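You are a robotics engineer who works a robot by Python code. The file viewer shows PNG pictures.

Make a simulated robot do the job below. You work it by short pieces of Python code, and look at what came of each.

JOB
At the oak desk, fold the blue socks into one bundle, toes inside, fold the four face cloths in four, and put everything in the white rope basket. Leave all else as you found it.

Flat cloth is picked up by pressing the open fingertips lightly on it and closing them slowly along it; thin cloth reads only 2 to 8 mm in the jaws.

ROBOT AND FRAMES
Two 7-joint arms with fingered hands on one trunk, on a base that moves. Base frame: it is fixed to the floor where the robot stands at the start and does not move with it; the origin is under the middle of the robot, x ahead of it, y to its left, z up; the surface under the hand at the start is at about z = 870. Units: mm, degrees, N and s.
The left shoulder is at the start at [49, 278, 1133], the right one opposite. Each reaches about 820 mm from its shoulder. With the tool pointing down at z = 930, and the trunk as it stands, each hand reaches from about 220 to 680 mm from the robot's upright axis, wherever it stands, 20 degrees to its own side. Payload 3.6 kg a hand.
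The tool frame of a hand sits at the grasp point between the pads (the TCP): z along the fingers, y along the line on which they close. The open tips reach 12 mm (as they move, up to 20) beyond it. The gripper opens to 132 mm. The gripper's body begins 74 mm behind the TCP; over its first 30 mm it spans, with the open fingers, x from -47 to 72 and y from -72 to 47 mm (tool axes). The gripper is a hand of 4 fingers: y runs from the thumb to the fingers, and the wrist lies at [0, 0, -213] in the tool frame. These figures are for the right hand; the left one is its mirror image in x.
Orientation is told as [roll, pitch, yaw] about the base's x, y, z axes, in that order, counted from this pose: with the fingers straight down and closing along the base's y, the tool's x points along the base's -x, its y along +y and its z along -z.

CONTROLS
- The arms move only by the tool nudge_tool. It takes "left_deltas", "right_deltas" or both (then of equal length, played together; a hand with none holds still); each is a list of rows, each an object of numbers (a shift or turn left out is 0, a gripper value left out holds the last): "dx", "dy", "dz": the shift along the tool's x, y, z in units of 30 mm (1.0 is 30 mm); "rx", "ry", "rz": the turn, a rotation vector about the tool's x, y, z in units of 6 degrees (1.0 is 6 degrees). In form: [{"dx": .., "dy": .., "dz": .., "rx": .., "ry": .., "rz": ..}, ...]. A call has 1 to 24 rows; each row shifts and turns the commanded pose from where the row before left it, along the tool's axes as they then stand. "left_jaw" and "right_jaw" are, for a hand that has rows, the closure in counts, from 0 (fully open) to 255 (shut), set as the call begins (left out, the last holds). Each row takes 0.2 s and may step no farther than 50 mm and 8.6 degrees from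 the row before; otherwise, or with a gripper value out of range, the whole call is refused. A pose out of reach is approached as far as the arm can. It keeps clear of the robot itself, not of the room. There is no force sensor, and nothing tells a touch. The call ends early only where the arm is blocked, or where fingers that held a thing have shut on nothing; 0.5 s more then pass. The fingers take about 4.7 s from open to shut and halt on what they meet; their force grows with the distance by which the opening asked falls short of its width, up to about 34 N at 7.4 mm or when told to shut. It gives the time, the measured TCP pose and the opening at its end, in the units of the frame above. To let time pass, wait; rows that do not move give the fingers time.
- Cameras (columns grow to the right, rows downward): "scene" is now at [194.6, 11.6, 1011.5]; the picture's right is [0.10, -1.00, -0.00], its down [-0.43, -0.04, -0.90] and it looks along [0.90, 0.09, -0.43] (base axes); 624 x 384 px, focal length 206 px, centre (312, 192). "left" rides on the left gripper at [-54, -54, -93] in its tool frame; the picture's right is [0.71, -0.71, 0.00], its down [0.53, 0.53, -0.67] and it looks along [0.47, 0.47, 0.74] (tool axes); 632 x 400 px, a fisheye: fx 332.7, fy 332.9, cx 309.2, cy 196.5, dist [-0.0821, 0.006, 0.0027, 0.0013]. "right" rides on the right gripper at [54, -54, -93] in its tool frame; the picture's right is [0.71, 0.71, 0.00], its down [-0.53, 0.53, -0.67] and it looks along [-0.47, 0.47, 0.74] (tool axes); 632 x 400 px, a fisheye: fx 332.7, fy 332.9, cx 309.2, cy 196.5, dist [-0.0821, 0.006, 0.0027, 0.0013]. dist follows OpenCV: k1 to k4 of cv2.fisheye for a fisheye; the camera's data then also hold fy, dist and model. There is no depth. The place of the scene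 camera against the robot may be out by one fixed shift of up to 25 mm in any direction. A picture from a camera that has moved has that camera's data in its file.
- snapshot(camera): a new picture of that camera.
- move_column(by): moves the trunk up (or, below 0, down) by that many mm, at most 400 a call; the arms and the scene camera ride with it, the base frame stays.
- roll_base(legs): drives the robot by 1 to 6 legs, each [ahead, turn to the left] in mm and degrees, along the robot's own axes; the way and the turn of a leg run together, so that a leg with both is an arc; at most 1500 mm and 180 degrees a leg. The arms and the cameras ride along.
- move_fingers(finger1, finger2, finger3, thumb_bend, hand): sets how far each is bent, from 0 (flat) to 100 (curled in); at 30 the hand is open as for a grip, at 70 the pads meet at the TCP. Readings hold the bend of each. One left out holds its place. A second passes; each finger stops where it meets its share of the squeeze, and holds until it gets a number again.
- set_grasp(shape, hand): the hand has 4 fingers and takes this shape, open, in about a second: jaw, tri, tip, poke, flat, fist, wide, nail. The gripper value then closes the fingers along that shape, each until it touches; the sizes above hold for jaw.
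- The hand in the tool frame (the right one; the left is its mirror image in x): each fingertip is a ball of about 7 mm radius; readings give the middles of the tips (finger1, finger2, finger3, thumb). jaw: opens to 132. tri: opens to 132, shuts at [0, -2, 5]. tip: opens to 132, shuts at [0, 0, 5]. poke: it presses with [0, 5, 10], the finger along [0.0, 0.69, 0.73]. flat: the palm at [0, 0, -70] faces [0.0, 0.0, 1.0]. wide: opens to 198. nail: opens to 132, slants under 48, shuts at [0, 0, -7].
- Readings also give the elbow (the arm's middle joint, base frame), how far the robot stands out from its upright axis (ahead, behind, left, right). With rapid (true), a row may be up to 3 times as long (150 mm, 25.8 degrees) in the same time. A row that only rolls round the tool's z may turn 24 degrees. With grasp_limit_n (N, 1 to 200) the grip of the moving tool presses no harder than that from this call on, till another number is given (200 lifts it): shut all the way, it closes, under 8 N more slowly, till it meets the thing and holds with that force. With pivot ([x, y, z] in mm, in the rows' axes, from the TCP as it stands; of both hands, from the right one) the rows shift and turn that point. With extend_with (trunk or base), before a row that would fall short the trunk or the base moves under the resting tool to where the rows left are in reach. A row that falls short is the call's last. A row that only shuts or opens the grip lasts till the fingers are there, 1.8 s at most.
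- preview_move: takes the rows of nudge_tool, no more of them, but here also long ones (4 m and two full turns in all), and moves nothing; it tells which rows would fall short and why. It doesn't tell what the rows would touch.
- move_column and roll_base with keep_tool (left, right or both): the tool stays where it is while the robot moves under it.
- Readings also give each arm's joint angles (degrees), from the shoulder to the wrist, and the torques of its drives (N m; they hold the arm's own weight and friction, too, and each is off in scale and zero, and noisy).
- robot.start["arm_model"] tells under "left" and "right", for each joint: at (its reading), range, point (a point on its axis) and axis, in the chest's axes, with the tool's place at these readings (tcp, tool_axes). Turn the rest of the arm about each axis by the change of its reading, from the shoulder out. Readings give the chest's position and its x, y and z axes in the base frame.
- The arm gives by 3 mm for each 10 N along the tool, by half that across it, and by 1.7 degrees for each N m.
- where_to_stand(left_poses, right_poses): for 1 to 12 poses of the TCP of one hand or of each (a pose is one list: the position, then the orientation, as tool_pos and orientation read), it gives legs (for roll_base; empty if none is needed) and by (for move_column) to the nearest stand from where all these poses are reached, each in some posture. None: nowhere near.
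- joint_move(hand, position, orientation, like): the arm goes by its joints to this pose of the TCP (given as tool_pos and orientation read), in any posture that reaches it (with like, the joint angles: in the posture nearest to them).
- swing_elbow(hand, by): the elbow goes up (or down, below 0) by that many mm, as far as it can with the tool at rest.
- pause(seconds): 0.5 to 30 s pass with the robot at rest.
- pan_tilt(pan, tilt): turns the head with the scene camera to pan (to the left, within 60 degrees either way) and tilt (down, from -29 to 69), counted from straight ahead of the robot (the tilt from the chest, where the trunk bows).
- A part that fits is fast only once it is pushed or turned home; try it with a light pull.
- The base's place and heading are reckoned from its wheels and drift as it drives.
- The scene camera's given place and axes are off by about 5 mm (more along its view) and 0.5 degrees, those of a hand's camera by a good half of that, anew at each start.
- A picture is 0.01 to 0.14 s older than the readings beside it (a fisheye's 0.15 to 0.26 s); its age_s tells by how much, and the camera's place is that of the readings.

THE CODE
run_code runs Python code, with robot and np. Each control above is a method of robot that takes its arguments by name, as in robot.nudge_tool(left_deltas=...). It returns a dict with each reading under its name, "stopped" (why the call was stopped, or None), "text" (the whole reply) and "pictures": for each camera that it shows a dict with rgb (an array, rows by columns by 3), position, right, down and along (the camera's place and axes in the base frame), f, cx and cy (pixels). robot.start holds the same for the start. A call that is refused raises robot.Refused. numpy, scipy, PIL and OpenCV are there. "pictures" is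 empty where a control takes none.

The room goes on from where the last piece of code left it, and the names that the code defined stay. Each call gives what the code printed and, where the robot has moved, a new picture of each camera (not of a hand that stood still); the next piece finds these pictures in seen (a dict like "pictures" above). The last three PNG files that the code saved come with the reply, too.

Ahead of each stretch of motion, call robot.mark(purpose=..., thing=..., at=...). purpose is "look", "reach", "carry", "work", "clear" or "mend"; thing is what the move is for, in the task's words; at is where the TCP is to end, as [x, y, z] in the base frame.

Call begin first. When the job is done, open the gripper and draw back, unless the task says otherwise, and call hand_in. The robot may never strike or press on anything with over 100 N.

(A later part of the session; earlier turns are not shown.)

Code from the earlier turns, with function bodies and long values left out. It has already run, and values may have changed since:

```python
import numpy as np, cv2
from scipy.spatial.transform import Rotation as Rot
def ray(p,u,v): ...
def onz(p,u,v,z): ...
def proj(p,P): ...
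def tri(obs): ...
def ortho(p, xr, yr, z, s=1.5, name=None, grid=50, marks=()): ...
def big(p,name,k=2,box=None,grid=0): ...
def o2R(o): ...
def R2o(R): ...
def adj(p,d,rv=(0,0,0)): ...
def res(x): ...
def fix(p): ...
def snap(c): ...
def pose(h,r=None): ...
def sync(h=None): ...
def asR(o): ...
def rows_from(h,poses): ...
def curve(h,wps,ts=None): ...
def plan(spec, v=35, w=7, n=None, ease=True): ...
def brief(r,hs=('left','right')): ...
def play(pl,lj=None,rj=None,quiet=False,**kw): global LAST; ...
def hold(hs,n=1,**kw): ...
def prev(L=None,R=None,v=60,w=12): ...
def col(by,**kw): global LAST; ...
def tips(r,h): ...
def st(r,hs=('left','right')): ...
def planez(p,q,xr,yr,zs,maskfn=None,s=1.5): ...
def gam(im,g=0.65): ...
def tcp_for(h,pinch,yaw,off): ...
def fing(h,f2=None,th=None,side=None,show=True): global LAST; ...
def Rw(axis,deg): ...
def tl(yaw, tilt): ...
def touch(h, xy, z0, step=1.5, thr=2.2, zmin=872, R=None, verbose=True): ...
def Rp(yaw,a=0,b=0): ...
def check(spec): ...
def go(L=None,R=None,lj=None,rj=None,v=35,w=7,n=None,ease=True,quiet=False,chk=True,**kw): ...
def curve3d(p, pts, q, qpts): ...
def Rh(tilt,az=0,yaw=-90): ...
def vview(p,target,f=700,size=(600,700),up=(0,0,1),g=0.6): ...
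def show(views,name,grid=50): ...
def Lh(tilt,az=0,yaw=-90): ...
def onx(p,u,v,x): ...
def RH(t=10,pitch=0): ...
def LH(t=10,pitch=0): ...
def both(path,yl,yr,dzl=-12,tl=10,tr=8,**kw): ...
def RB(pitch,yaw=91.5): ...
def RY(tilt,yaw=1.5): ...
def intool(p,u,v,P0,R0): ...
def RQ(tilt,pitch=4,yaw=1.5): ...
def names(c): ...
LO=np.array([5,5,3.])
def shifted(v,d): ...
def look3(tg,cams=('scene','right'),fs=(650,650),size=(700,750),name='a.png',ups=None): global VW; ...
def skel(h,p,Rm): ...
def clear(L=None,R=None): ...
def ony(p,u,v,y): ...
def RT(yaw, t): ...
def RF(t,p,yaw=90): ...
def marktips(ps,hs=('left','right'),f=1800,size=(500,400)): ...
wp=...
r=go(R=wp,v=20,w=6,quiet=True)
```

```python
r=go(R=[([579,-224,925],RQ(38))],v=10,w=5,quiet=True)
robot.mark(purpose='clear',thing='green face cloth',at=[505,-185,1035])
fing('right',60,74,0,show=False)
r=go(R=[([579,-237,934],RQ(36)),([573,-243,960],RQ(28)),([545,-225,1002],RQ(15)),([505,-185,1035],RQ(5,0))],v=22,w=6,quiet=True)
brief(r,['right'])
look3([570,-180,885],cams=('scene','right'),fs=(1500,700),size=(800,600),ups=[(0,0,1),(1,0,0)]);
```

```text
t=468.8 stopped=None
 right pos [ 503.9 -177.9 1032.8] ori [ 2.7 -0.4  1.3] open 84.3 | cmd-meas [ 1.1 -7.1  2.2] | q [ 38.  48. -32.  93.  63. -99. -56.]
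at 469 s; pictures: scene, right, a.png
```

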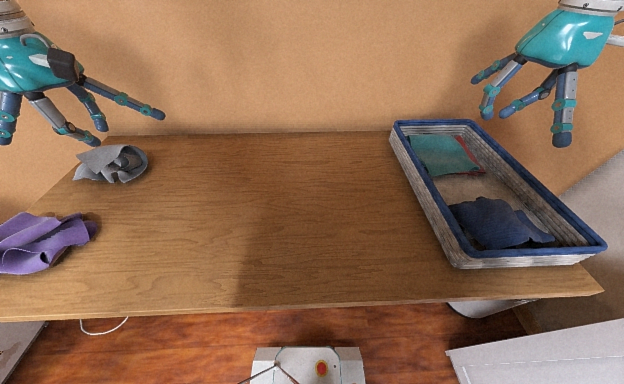

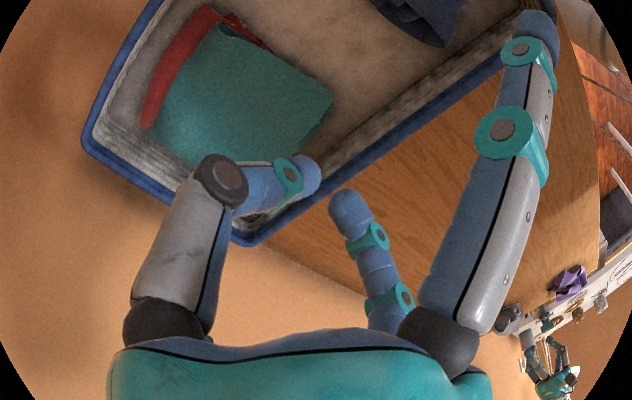

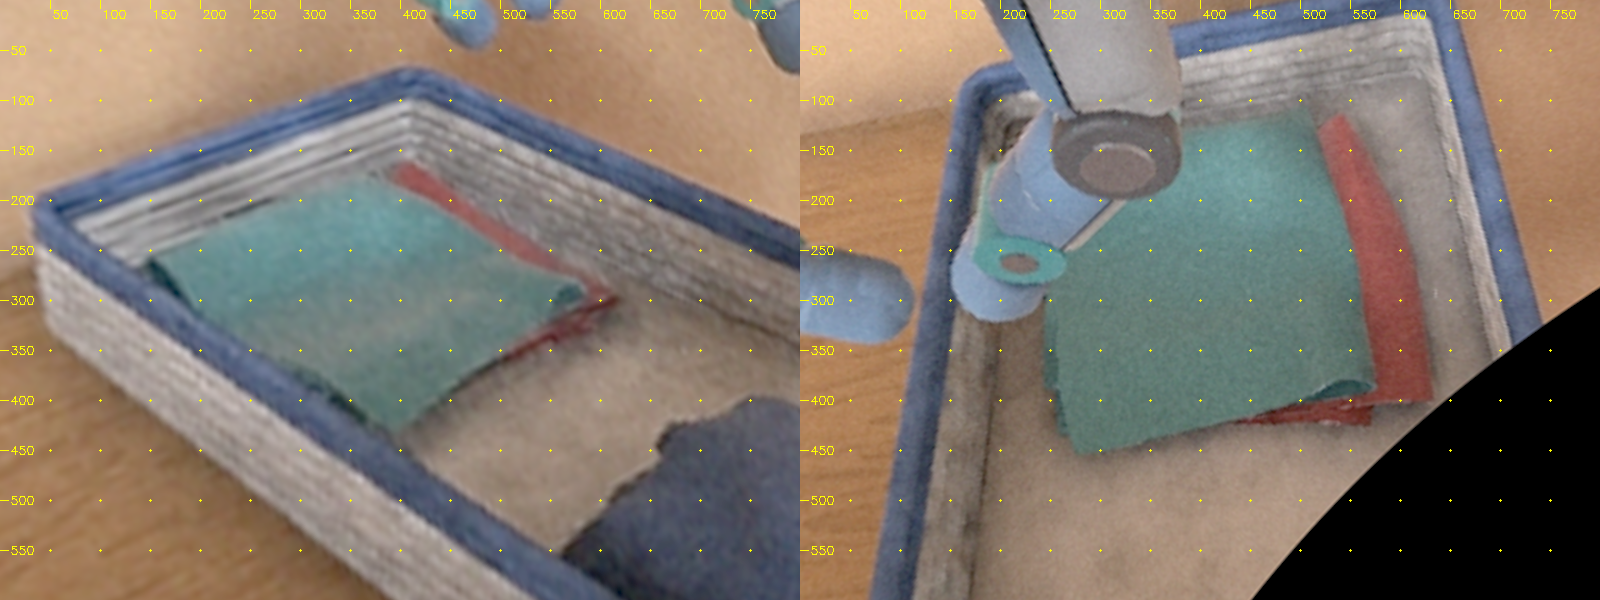

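```python
r=robot.pause(seconds=0.5); LAST=r; brief(r)
look3([570,610,890],cams=('scene','left'),fs=(2600,1400),size=(850,700));
g1,g2=VW
```

```text
t=469.3 stopped=None
 left pos [ 470.2  479.4 1019.3] ori [  0.    0.1 -70.2] open 85.3 | cmd-meas [-0.2  0.6  0.7] | q [  93.   62. -122.  103.  -82.   46. -110.]
 right pos [ 504.2 -178.  1032.8] ori [ 2.8 -0.4  1.3] open 84.3 | cmd-meas [ 0.8 -7.   2.2] | q [ 38.  48. -32.  93.  63. -99. -56.]
at 469 s; pictures: scene, a.png
```

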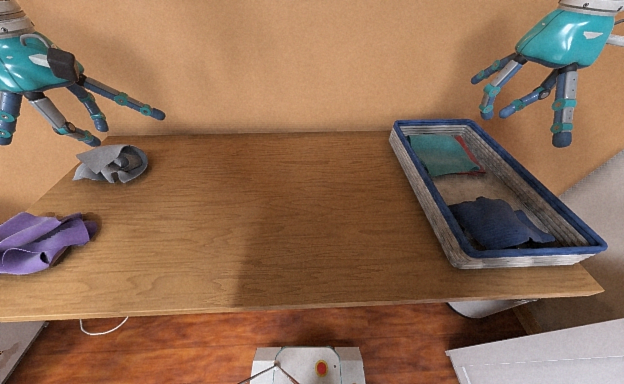

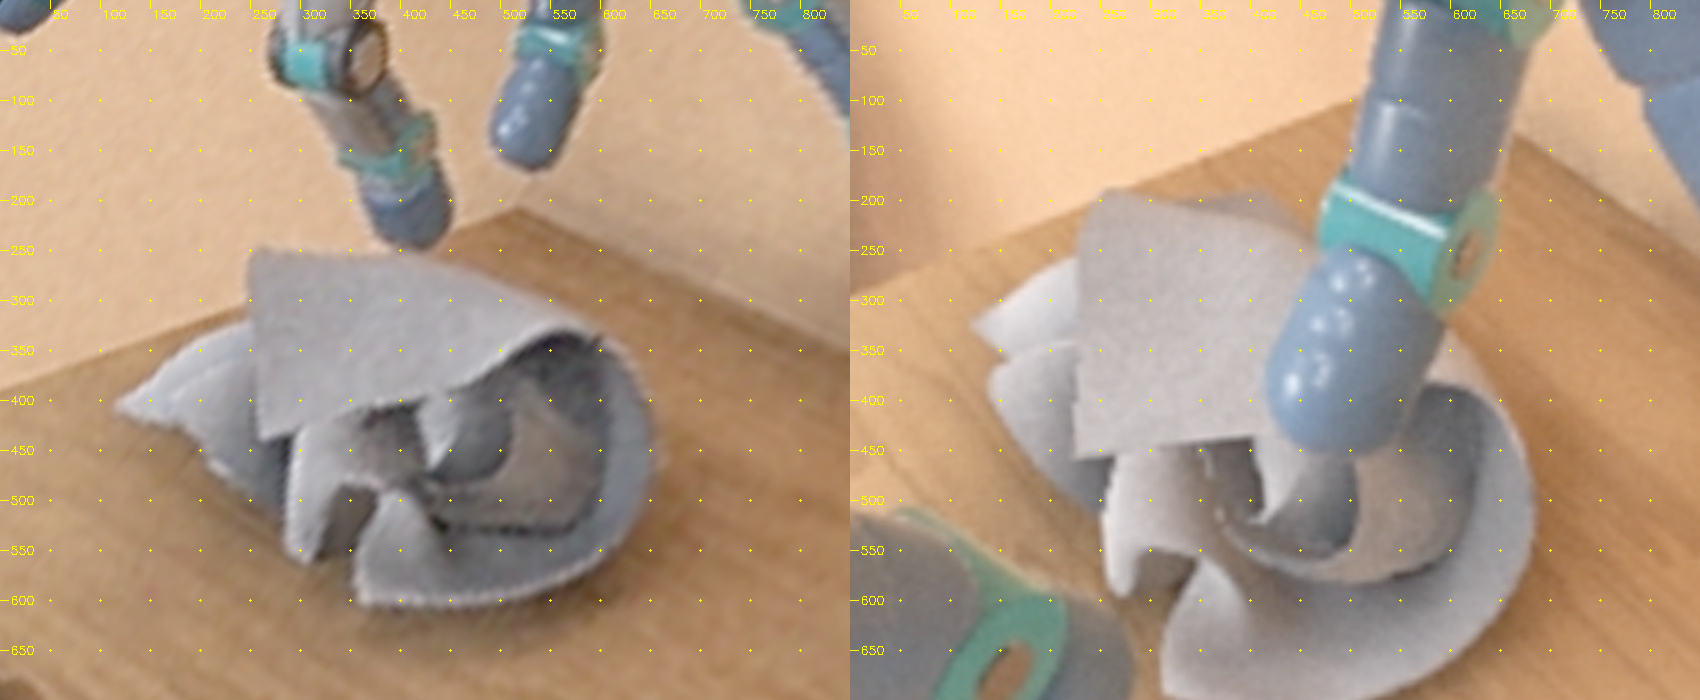

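```python
g1s=shifted(g1,LO)
for n,a,b in [('corner',(258,440),(226,459)),('fold top',(251,249),(256,189)),('left corner',(112,407),(121,323)),('inner pt',(440,462),(413,520)),('near lobe',(305,562),(270,595)),('rim end',(362,603),(315,692)),('peak',(395,490),(352,560))]:
    print(n,tri([(g1s,*a),(g2,*b)]))
print(g2['position'])
pl=snap('left'); ortho(pl,(460,680),(500,720),900,s=3.5,name='a.png',grid=20)
```

```text
corner (array([514.6, 604.8, 890.8]), [0.9, 0.9])
fold top (array([555. , 663.2, 910.3]), [0.9, 0.9])
left corner (array([524. , 689.1, 862.3]), [0.4, 0.4])
inner pt (array([538. , 564.6, 894.4]), [0.6, 0.6])
near lobe (array([512.9, 584.9, 866. ]), [0.3, 0.3])
rim end (array([507.4, 555.1, 871. ]), [0.2, 0.2])
peak (array([523.3, 563.8, 892.4]), [0.7, 0.7])
[ 438.6  409.4 1111.4]
at 469 s; pictures: a.png
```

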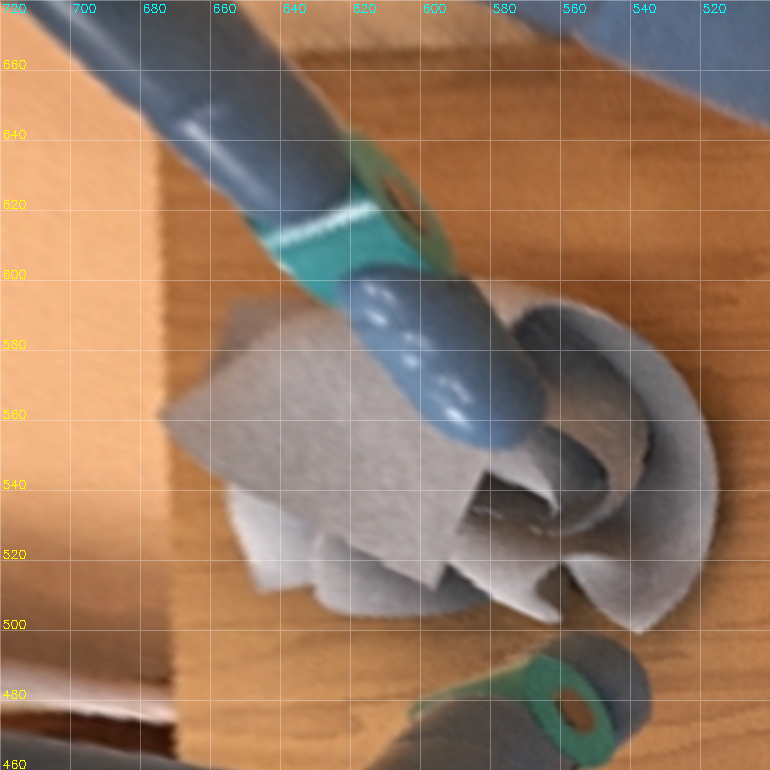

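```python
sync('right')
def LP(p,az=0,t=0): return Rw([0,0,1],az)@LH(t,p)
Lw=[([465,545,985],LP(20,17)),([478,586,925],LP(45,13))]
clear(Lw,None)
robot.mark(purpose='reach',thing='grey face cloth',at=[528,600,897])
r=go(L=Lw,v=25,w=7,quiet=True); brief(r); print(tips(r,'left'))
look3([520,600,895],cams=('scene','left'),fs=(2600,800),size=(800,650));
```

```text
min gap 518  max TCP distance 772  lowest z 904
Traceback (most recent call last):
  File "code164", line 6, in <module>
    r=go(L=Lw,v=25,w=7,quiet=True); brief(r); print(tips(r,'left'))
  File "code66", line 13, in go
    if chk: check(spec)
            ~~~~~^^^^^^
  File "code66", line 8, in check
    if 'fall short' in r['text']: raise RuntimeError(r['text'])
                                  ^^^^^^^^^^^^^^^^^^^^^^^^^^^^^
RuntimeError: left hand would fall short: row 2 (row 2: joint 5 at its end (1 is at the shoulder); short by 29.0 mm and 9.0 degrees; another posture of the arm reaches the last pose; with extend_with the robot looks for a place from which the rows are in reach)
left fingertips at the last pose, as now bent (base frame): [[493.0, 488.0, 932.0], [502.0, 591.0, 942.0], [448.0, 680.0, 934.0], [474.0, 585.0, 913.0]]
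at 469 s; pictures: scene
```

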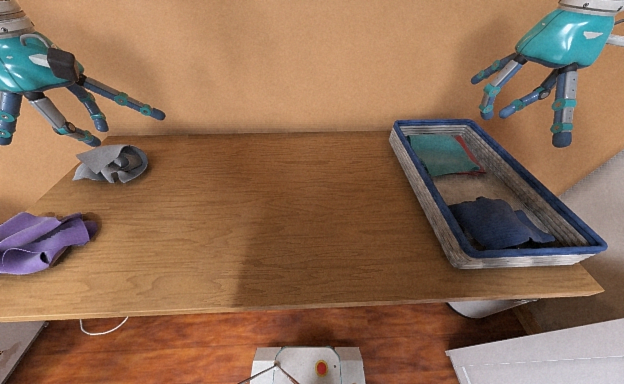

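```python
from scipy.optimize import least_squares
AM=robot.start['arm_model']
print([k for k in LAST.keys()])
print({k:LAST[k] for k in LAST if 'chest' in k or 'elbow' in k})
```

```text
['stopped', 'text', 'time', 'left_tool_pos', 'left_orientation', 'left_opening', 'left_shape', 'left_bend', 'left_fingertips', 'left_joint angles', 'left_joint torques', 'left_elbow', 'right_tool_pos', 'right_orientation', 'right_opening', 'right_shape', 'right_bend', 'right_fingertips', 'right_joint angles', 'right_joint torques', 'right_elbow', 'trunk travel left (down, up)', 'robot x, y, heading', 'stands out', 'chest position', 'chest axes', 'head pan, tilt', 'pictures']
{'left_elbow': [311.9, 624.0, 1430.1], 'right_elbow': [253.0, -330.1, 1207.1], 'chest position': [33.7, 153.3, 1349.5], 'chest axes': [[1.0, -0.0052, -0.0016], [0.0052, 1.0, 0.0], [0.0016, 0.0, 1.0]]}
at 469 s; pictures: none, as the robot has not moved
```

```python
def FK(h,q):
    m=AM[h]; Rr=np.eye(3); t_=np.zeros(3); el=None
    for i in range(7):
        Ri=Rw(m['axis'][i],q[i]-m['at'][i]) if abs(q[i]-m['at'][i])>1e-9 else np.eye(3)
        p_=np.array(m['point'][i])
        if i==3: el=Rr@p_+t_
        t_=Rr@(p_-Ri@p_)+t_; Rr=Rr@Ri
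    Ca=np.array(LAST['chest axes']).T; cp=np.array(LAST['chest position'])
    return cp+Ca@(Rr@np.array(m['tcp'])+t_), Ca@Rr@np.array(m['tool_axes']).T, cp+Ca@el
for h in ('left','right'): print(FK(h,LAST[h+'_joint angles'])[::2],LAST[h+'_tool_pos'])
def IKs(h,p,Rm,q3s=range(-140,1,20),seed=None):
    rg=np.array(AM[h]['range']); out=[]
    for q3 in q3s:
        best=None
        for s5,s6,s7 in ([(-90,60,-100),(-90,60,80),(90,-60,0),(0,60,-100),(-150,60,0)] if h=='left' else [(90,-60,-100),(90,-60,80),(0,-60,0),(-90,60,0)]):
            def f_(x):
                q=[x[0],x[1],q3,x[2],x[3],x[4],x[5]]; a,B_,_=FK(h,q)
                return np.r_[(a-p),200*Rot.from_matrix(B_.T@Rm).as_rotvec()]
            idx=[0,1,3,4,5,6]
            s=least_squares(f_,[60,40,90,s5,s6,s7],bounds=(rg[idx,0],rg[idx,1]),max_nfev=60)
            if s.cost<2:
                x=s.x; q=np.array([x[0],x[1],q3,x[2],x[3],x[4],x[5]])
                if not any(np.abs(q-o).max()<3 for o in out): out.append(q)
    return out
for q in IKs('left',np.array([528,600,897.]),LP(45,13)): print(q.round(),FK('left',q)[2].round())
print()
for q in IKs('left',np.array([465,560,985.]),LP(30,13),q3s=range(-100,-19,20)): print(q.round(),FK('left',q)[2].round())
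```

```text
(array([ 469. ,  479.6, 1021.1]), array([ 312.7,  624.1, 1429.7])) [470.2, 479.4, 1019.3]
(array([ 503.5, -177.7, 1034.9]), array([ 252.7, -329.7, 1207.3])) [504.2, -178.0, 1032.8]
[  63.   62. -120.   92.   -6.  -41.  137.] [ 280.  659. 1302.]
[  50.   65. -100.   92.   -3.  -41.  120.] [ 243.  681. 1275.]
[ 37.  65. -80.  92.   1. -41. 104.] [ 208.  691. 1243.]
[ 24.  62. -60.  92.   5. -41.  87.] [ 173.  689. 1207.]
[ 13.  54. -40.  91.   8. -42.  68.] [ 138.  673. 1163.]
[  5.  41. -20.  91.  10. -45.  45.] [ 107.  631. 1111.]
[  2.  23.   0.  90.  10. -48.  19.] [  93.  559. 1065.]

[  62.   79. -100.  117. -149.   48.  -83.] [ 222.  708. 1356.]
[  62.   79. -100.  117.   31.  -48.   97.] [ 222.  707. 1357.]
[  46.   79.  -80.  117. -147.   53.  -93.] [ 197.  718. 1324.]
[ 46.  79. -80. 117.  33. -53.  87.] [ 197.  718. 1324.]
[  31.   76.  -60.  117. -146.   58. -102.] [ 172.  721. 1286.]
[ 31.  76. -60. 117.  34. -58.  78.] [ 172.  721. 1286.]
[  17.   69.  -40.  116. -146.   65. -114.] [ 143.  714. 1235.]
[ 17.  69. -40. 116.  34. -65.  66.] [ 143.  714. 1235.]
[   6.   54.  -20.  116. -150.   75. -131.] [ 110.  680. 1162.]
[  6.  54. -20. 116.  30. -75.  49.] [ 110.  680. 1162.]
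at 469 s; pictures: none, as the robot has not moved
```

```python
for p_ in (30,36,42):
    for az in (10,0,-10):
        Lw=[([462,550,985],LP(p_*0.5,az+5)),([485,600-45*np.tan(np.radians(az)),915],LP(p_,az)),([528,600,897],LP(p_,az))]
        try: check({'left':Lw}); print(p_,az,'ok')
        except RuntimeError as e: print(p_,az,str(e)[25:120])
```

```text
30 10 ok
30 0 ok
30 -10 ok
36 10 ok
36 0 ok
36 -10 ok
42 10 t: row 2 (row 2: joint 5 at its end (1 is at the shoulder); short by 6.0 mm and 2.0 degrees; an
42 0 ok
42 -10 ok
at 469 s; pictures: scene
```

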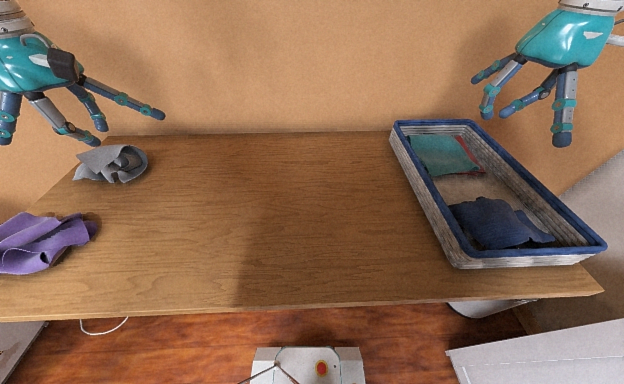

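```python
Lw=[([462,550,985],LP(18,13)),([478,592,918],LP(37,8))]
clear(Lw,None)
robot.mark(purpose='reach',thing='grey face cloth',at=[528,600,897])
r=go(L=Lw,v=25,w=7,quiet=True); brief(r); print(tips(r,'left'))
look3([520,600,895],cams=('scene','left'),fs=(2600,800),size=(800,650));
```

```text
min gap 519  max TCP distance 779  lowest z 900
t=471.8 stopped=None
 left pos [478.9 591.6 918.2] ori [ 37.1   0.1 -82.3] open 85.3 | cmd-meas [-0.9  0.4 -0.2] | q [  27.   73.  -67.  104. -164.   41.  -97.]
 right pos [ 504.1 -178.  1032.3] ori [ 2.8 -0.4  1.3] open 84.3 | cmd-meas [0.1 0.  0.5] | q [ 38.  48. -32.  93.  63. -99. -56.]
[[484.9 493.9 926.4]
 [504.4 594.7 932. ]
 [458.4 688.4 927.9]
 [472.5 590.6 906.7]]
at 472 s; pictures: scene, left, a.png
```

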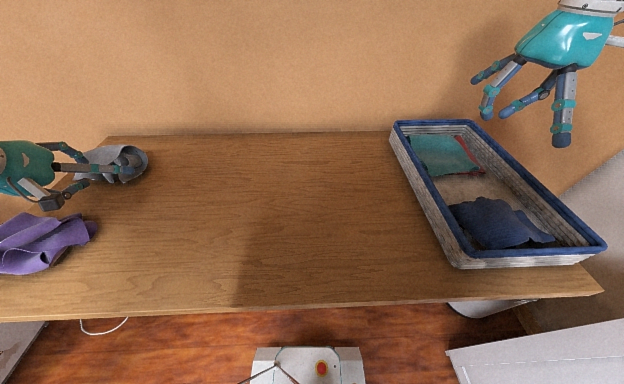

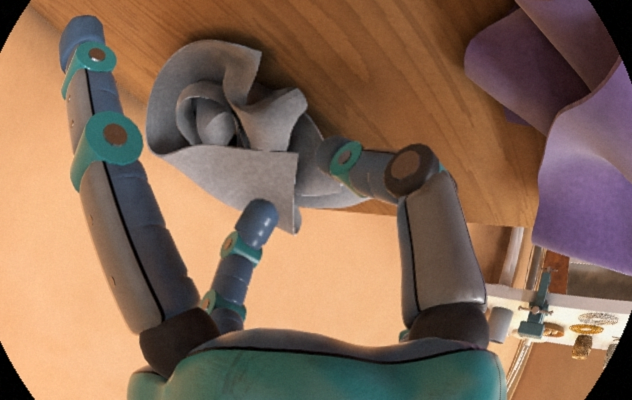

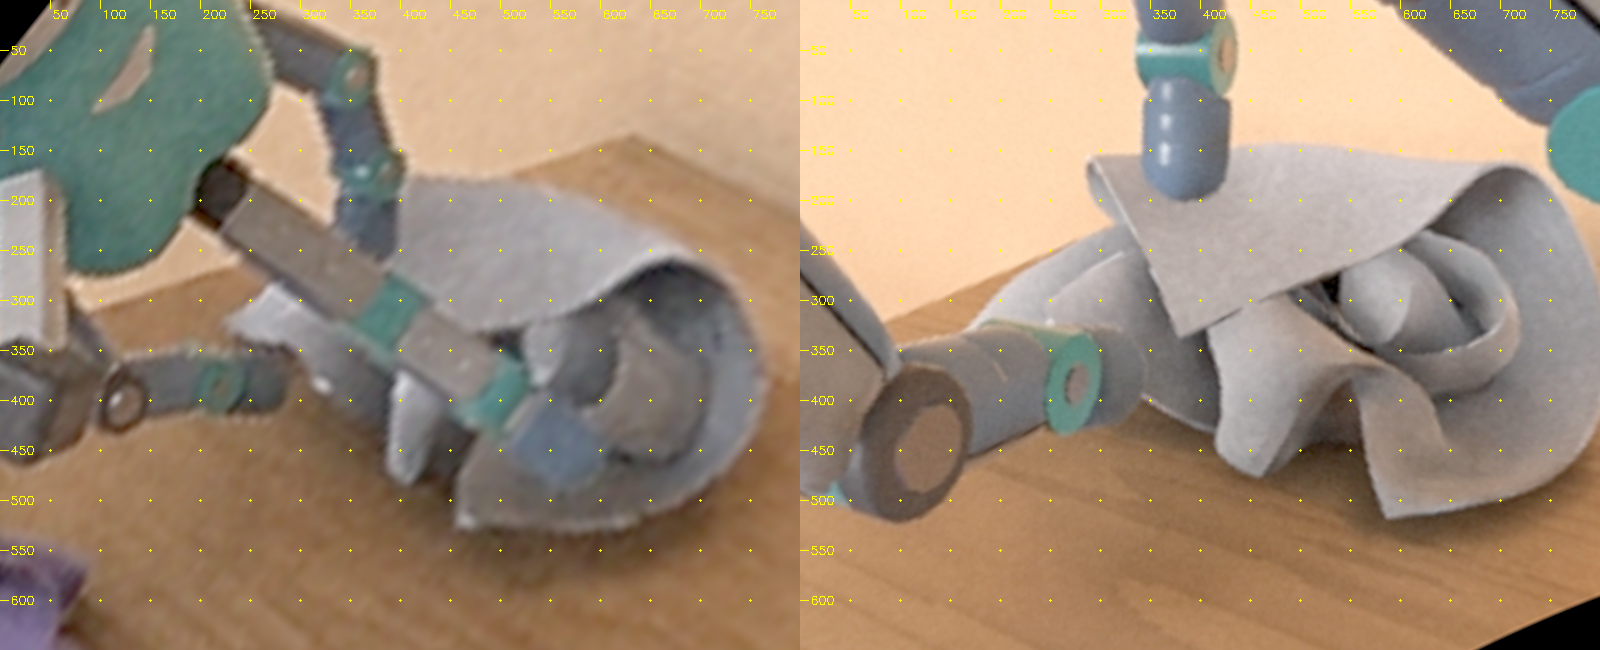

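```python
g3=VW[1]; print(g3['position'])
for n,a,b in [('corner',(226,459),(378,336)),('fold top',(256,189),(290,157)),('near lobe',(270,595),(458,477)),('rim end',(315,692),(586,517)),('peak',(352,560),(548,365)),('lobe top',(275,455),(410,320))]:
    print(n,tri([(g2,*a),(g3,*b)]))
curve3d(g2,[(226,459),(300,450),(410,435)],g3,[(378,336),(470,297),(560,260),(620,232),(680,178)]);
curve3d(g3,[(378,336),(350,270),(320,205)],g2,[(226,459),(228,350),(230,250),(256,189)]);
```

```text
[389.3 523.7 958.9]
corner (array([513.8, 601.2, 894.4]), [0.4, 0.4])
fold top (array([549.8, 649.7, 919.7]), [0.3, 0.3])
near lobe (array([512.2, 582.2, 868.9]), [0.3, 0.3])
rim end (array([507.2, 554.3, 872.3]), [0.2, 0.2])
peak (array([523.9, 567.8, 890.7]), [1.8, 1.8])
lobe top (array([523.1, 598.1, 894.3]), [1.5, 1.5])
  (226, 459) (array([513.2, 599.2, 896. ]), [0.0, 0.0])
  (300, 450) (array([525.6, 589.4, 900.3]), [0.0, 0.0])
  (410, 435) (array([544.3, 576.3, 905.6]), [0.0, 0.0])
  (378, 336) (array([514.4, 601.8, 894.3]), [0.0, 0.0])
  (350, 270) (array([521.6, 613.1, 904.2]), [0.0, 0.0])
  (320, 205) (array([529.9, 626.2, 914.6]), [0.0, 0.0])
at 472 s; pictures: none, as the robot has not moved
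```

```python
fing('left',34,68,0)
Rg=LP(37,6); th=np.array(LAST['left_fingertips'][3])
def thumb_at(T_,Rm): return (np.array(T_,float)-Rm@th,Rm)
Lw=[thumb_at([494,604,885],Rg),thumb_at([512,606,884],Rg),thumb_at([528,607,888],Rg),thumb_at([531,606,907],Rg)]
clear(Lw,None)
r=go(L=Lw,v=10,w=4,quiet=True); brief(r,['left']); print(tips(r,'left'))
look3([528,605,905],cams=('scene','left'),fs=(2600,800),size=(800,650));
```

```text
t 472.7 left open 85.0 bend [0.0, 35.0, 0.0, 68.0] tips [[-97.6, -0.6, -11.0], [0.4, 64.9, 5.7], [98.7, -0.1, -12.0], [0.1, -9.9, 5.3]] pos [478.6, 591.2, 918.1] None
min gap 634  max TCP distance 797  lowest z 876
t=475.3 stopped=None
 left pos [536.4 605.5 917.1] ori [ 37.    0.2 -84.1] open 85.0 | cmd-meas [-0.7  0.9  0.1] | q [  36.   69.  -72.   91. -153.   34. -106.]
[[539.4 507.7 925.2]
 [592.3 611.2 952.2]
 [519.  702.9 927. ]
 [531.7 605.1 906.9]]
at 476 s; pictures: scene, left, a.png
```

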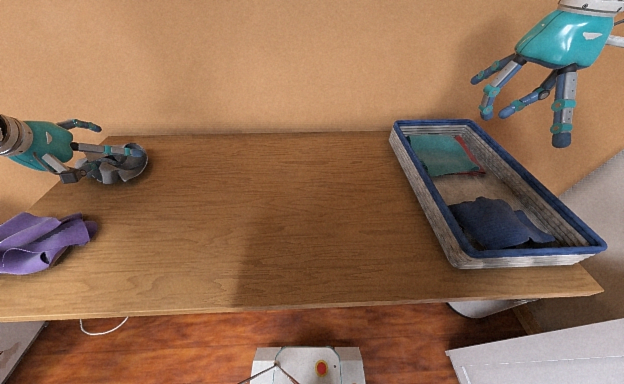

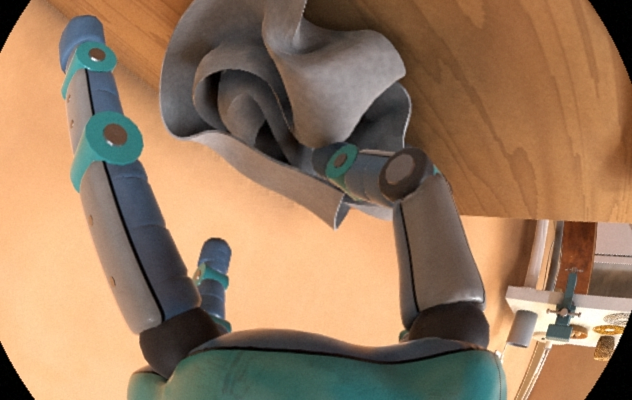

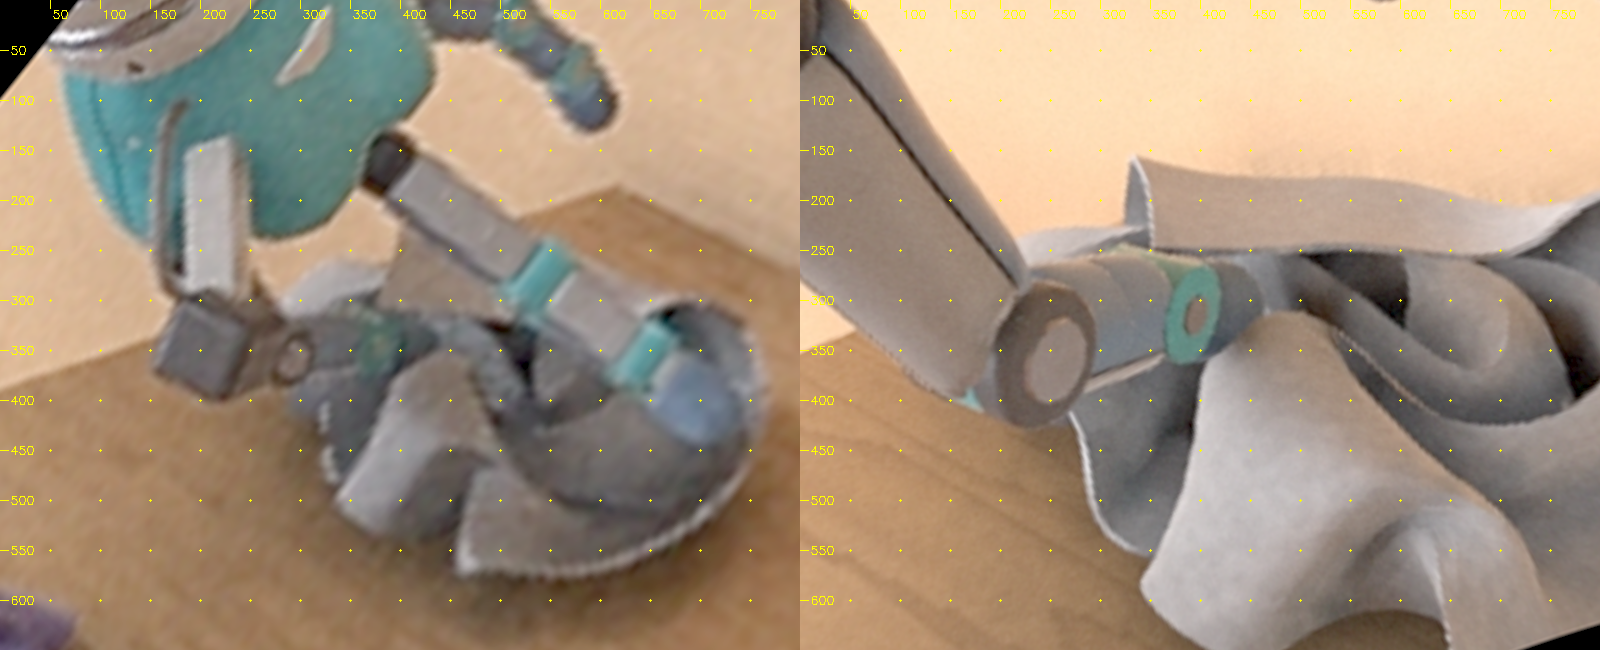

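```python
fing('left',76,76,0)
look3([535,605,912],cams=('scene','left'),fs=(2600,800),size=(800,650));
```

```text
t 476.8 left open 83.8 bend [0.0, 65.0, 0.0, 76.0] tips [[-97.6, -0.6, -11.0], [1.0, 15.1, 4.7], [98.7, -0.1, -12.0], [-0.1, 1.9, -1.5]] pos [536.1, 605.7, 916.8] None
at 477 s; pictures: scene, a.png
```

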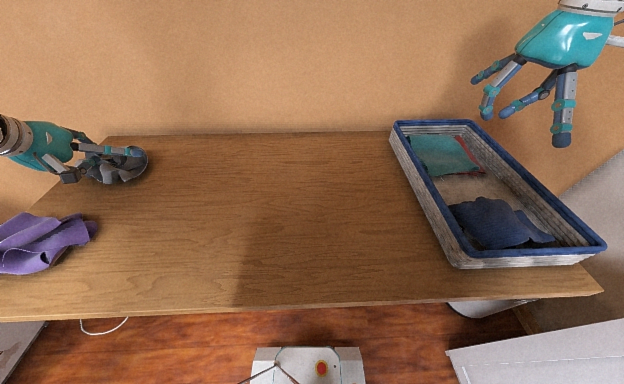

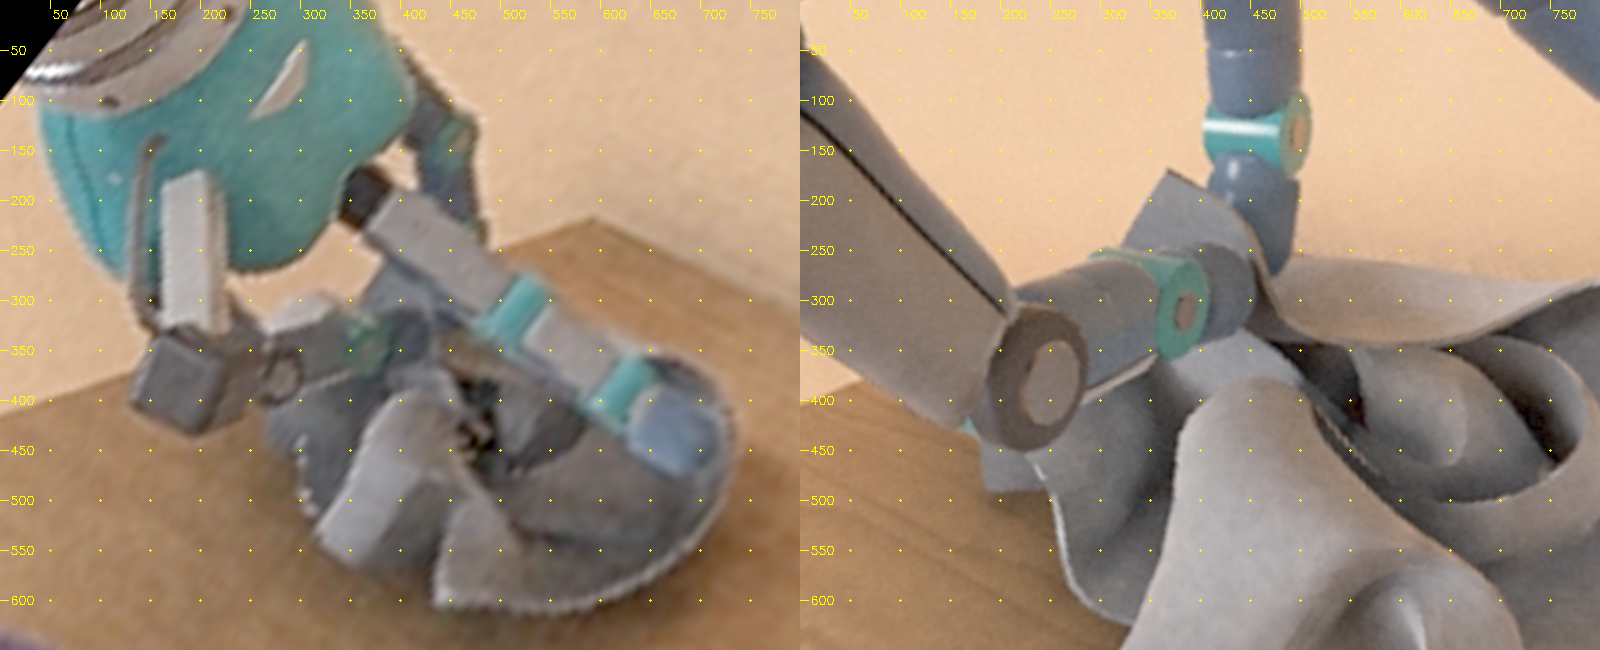

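```python
robot.mark(purpose='carry',thing='grey face cloth',at=[445,225,1275])
Lw=[([532,590,1010],LP(28,4)),([495,450,1170],LP(12,0)),([445,225,1275],Lh(0))]
Rw_=[([490,-150,1060],Rh(25,0,-30)),([468,-85,1085],Rh(60,0,-70)),([450,10,1100],Rh(88))]
clear(Lw,Rw_)
r=go(L=Lw,R=Rw_,v=32,w=8,quiet=True)
fing('right',60,60,0,show=False); brief(LAST)
look3([450,215,1085],cams=('scene','right','left'),fs=(750,750,650),size=(560,750),ups=[(0,0,1),(0,0,1),(1,0,0)]);
```

```text
min gap 130  max TCP distance 791  lowest z 906
t=483.5 stopped=None
 left pos [ 443.8  223.6 1273.5] ori [  0.3   0.3 -90.1] open 84.0 | cmd-meas [1.2 1.4 1.5] | q [ 97.  39. -67.  98. -77.  97. -99.]
 right pos [ 450.7   10.3 1099.5] ori [ -7.   87.9 -97.2] open 87.5 | cmd-meas [-0.7 -0.3  0.5] | q [ 15.  20.  -3.  89. 107. -83.  13.]
at 485 s; pictures: scene, right, left, a.png
```

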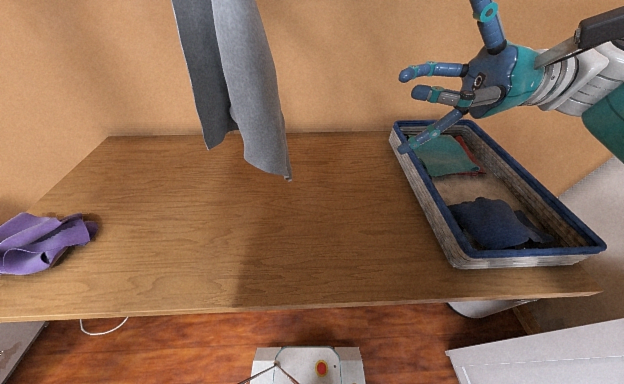

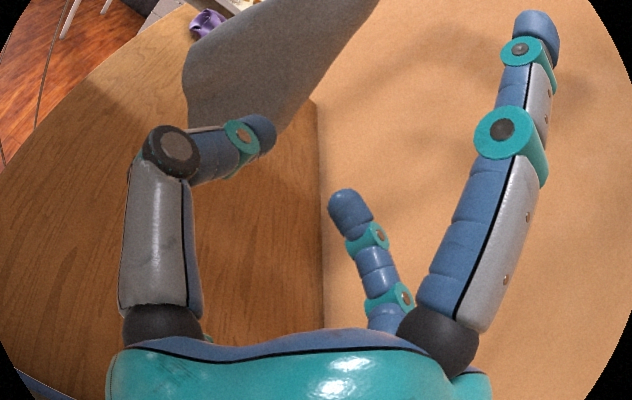

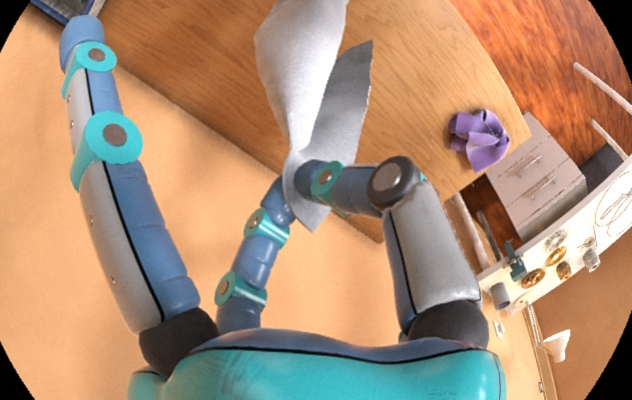

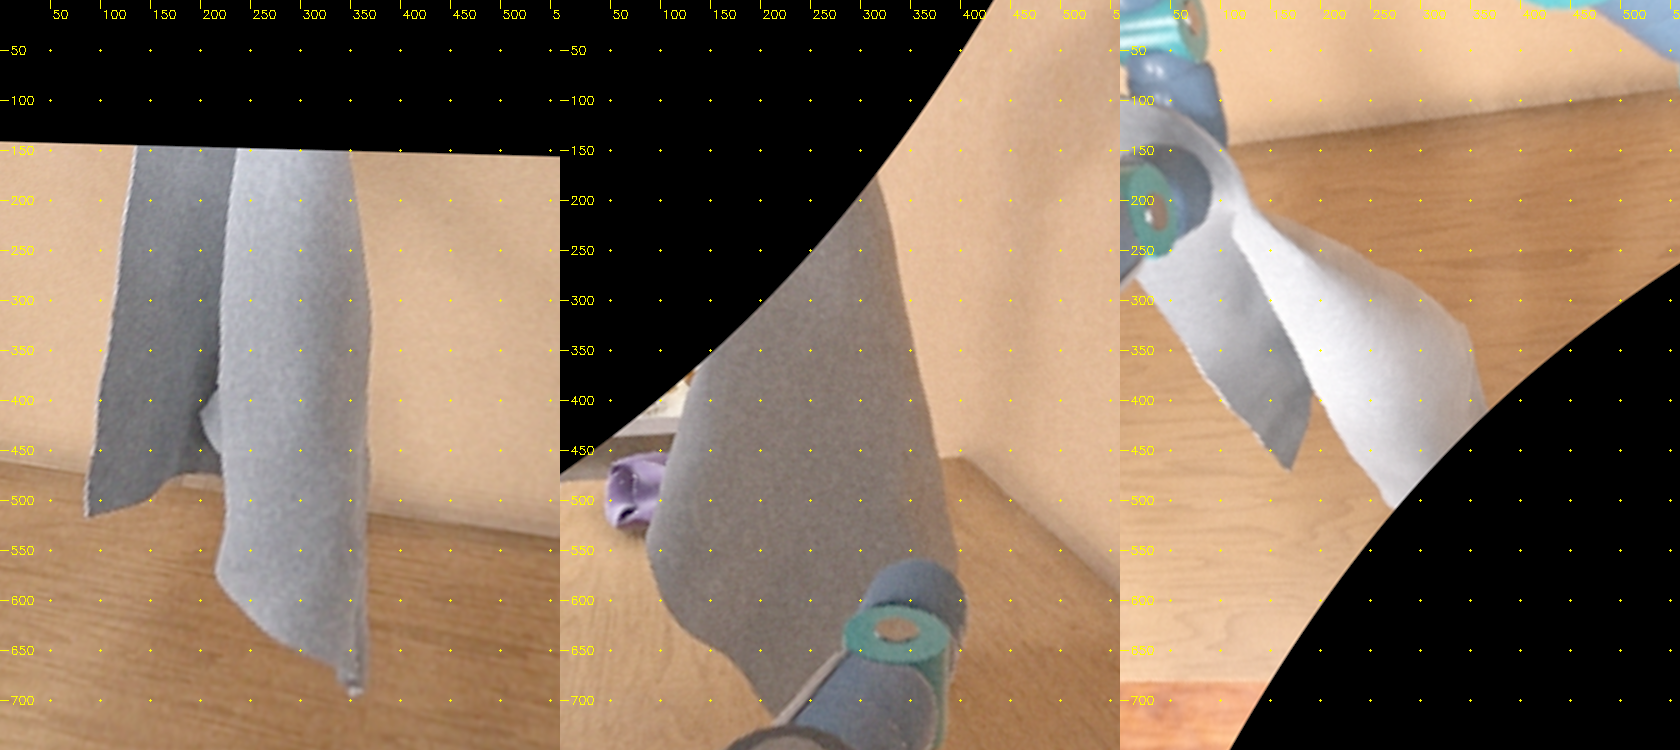

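```python
a,b,c=VW
print(tri([(shifted(a,LO),85,517),(c,170,470)]), tri([(shifted(a,LO),150,497),(c,192,398)]), tips(LAST,'left')[[1,3]].mean(0))
robot.mark(purpose='work',thing='grey face cloth',at=[470,225,1285])
Lw=[([458,225,1280],Rp(-35)),([470,225,1285],Rp(15))]
Rw_=[([448,35,1095],Rh(88)),([445,55,1090],Rh(88))]
clear(Lw,Rw_)
r=go(L=Lw,R=Rw_,v=25,w=7.5,quiet=True); r=robot.pause(seconds=0.8); LAST=r; brief(r)
look3([445,175,1075],cams=('scene','right','left'),fs=(850,850,650),size=(560,750),ups=[(0,0,1),(0,0,1),(1,0,0)]);
```

```text
(array([ 410.6,  283.9, 1037.2]), [2.7, 2.7]) (array([ 451.1,  276.8, 1023.9]), [2.3, 2.3]) [ 448.9  223.7 1270.2]
min gap 129  max TCP distance 276  lowest z 981
t=490.3 stopped=None
 left pos [ 469.2  223.3 1283.8] ori [ 0.2  0.1 14.6] open 84.0 | cmd-meas [0.8 1.7 1.2] | q [104.  40. -76.  91. -71.  92.  -2.]
 right pos [ 445.1   55.3 1089.1] ori [ -7.1  87.9 -97.3] open 87.5 | cmd-meas [-0.1 -0.3  0.9] | q [ 14.  16.  -7.  91. 103. -79.  13.]
at 491 s; pictures: scene, right, left, a.png
```

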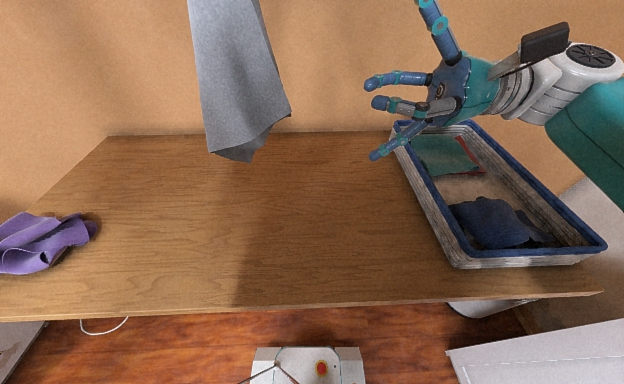

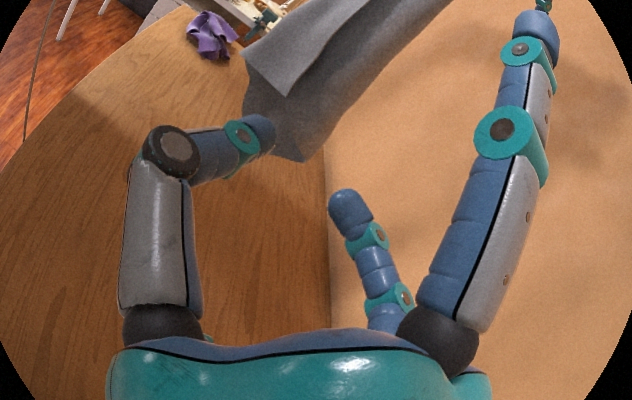

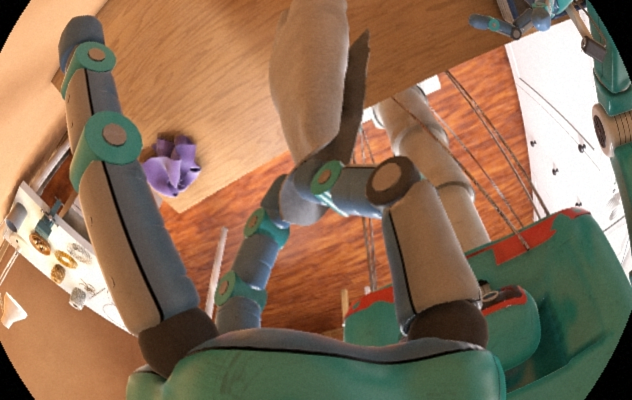

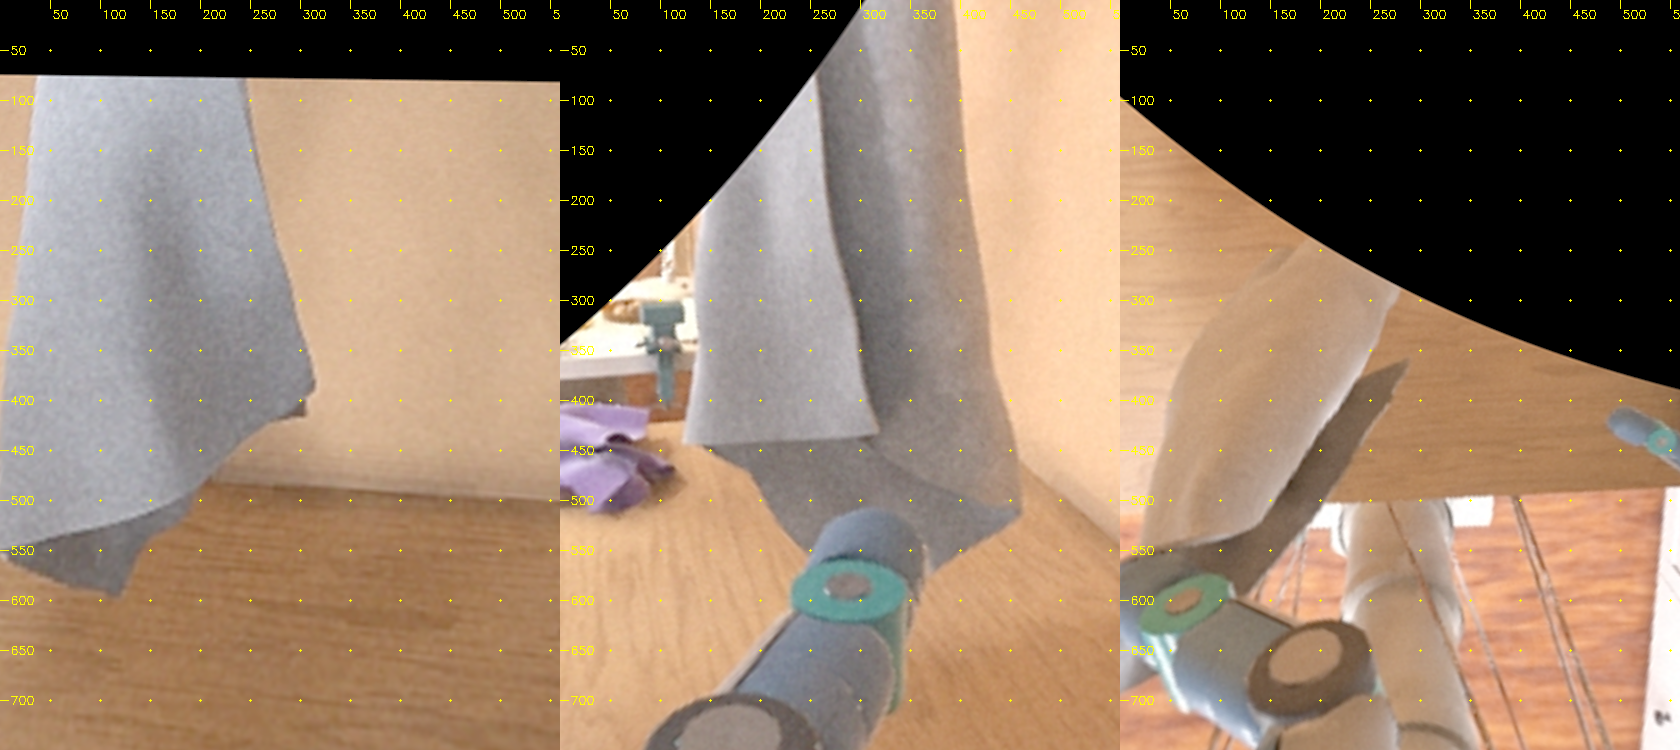

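```python
a,b,c=VW
print('corner',tri([(a,315,388),(b,318,433)]),tri([(a,315,388),(b,318,433),(shifted(c,-LO),288,361)]))
print('lobe',tri([(a,305,415),(b,460,513)]))
curve3d(a,[(315,388),(300,330),(280,250),(262,170)],b,[(318,433),(300,370),(285,290),(270,200),(260,100)]);
curve3d(b,[(290,434),(260,436),(220,438),(170,441)],a,[(315,388),(280,412),(240,450),(200,487),(100,527),(5,548)]);
```

```text
corner (array([ 453.1,  163.3, 1064.5]), [2.4, 2.4]) (array([ 449.2,  163.7, 1066.1]), [2.5, 4.6, 4.4])
lobe (array([ 500. ,  172.2, 1029.8]), [1.5, 1.5])
  (315, 388) (array([ 450.6,  163.5, 1068.2]), [0.0, 0.0])
  (300, 330) (array([ 446.3,  168.5, 1091.2]), [0.1, 0.1])
  (280, 250) (array([ 442.7,  174.7, 1119.4]), [0.1, 0.1])
  (262, 170) (array([ 441.2,  179.9, 1144.7]), [0.0, 0.0])
  (290, 434) (array([ 448.5,  177.5, 1056.7]), [0.0, 0.0])
  (260, 436) (array([ 440.8,  180.9, 1055.6]), [0.1, 0.1])
  (220, 438) (array([ 430.2,  185.3, 1054.3]), [0.1, 0.1])
  (170, 441) (array([ 416.7,  191.5, 1052.3]), [0.1, 0.1])
at 491 s; pictures: none, as the robot has not moved
```

```python
robot.mark(purpose='reach',thing='grey face cloth',at=[442,170,1077])
Rw_=[([452,125,1079],Rh(86,10)),([442,170,1077],Rh(85,12))]
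clear(None,Rw_)
r=go(R=Rw_,v=20,w=6,quiet=True); brief(r,['right']); print(tips(r,'right'))
look3([442,174,1077],cams=('scene','right'),fs=(1500,600),size=(700,600));
```

```text
min gap 99  max TCP distance 254  lowest z 969
t=493.3 stopped=None
 right pos [ 442.3  170.6 1075.8] ori [ -0.8  84.9 -79.1] open 87.5 | cmd-meas [-0.3 -0.6  1.2] | q [ 26.   7. -18.  78.  98. -79.  10.]
[[ 442.3  168.4 1173.7]
 [ 463.7  180.  1075.5]
 [ 446.2  150.9  979.3]
 [ 418.9  170.9 1075. ]]
at 494 s; pictures: scene, right, a.png
```

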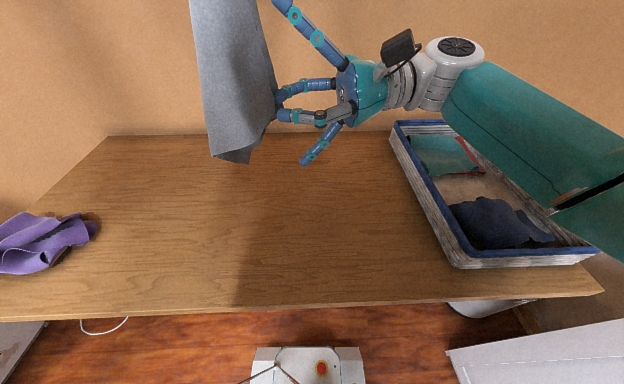

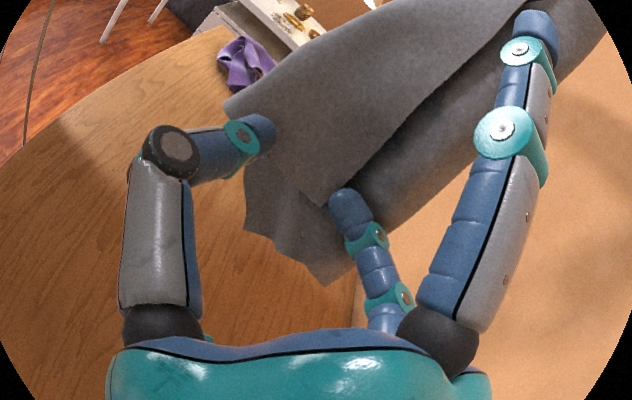

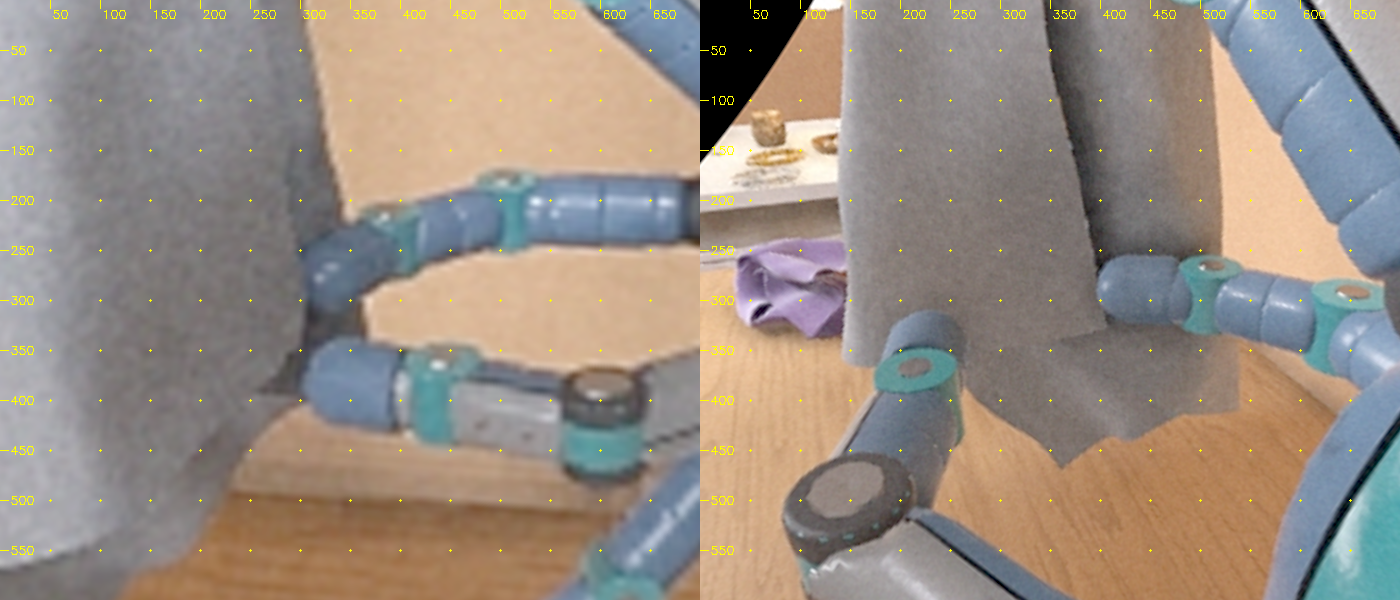

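```python
fing('right',48,None,None)
r=robot.pause(seconds=0.6); LAST=r
look3([445,174,1077],cams=('scene','right'),fs=(1500,600),size=(700,600));
```

```text
t 495.0 right open 87.5 bend [0.0, 49.0, 2.0, 60.0] tips [[97.3, -0.6, -10.8], [0.2, 42.4, 5.9], [-97.9, 0.0, -11.4], [-0.4, -22.9, 5.1]] pos [442.3, 170.2, 1075.7] None
at 497 s; pictures: scene, a.png
```

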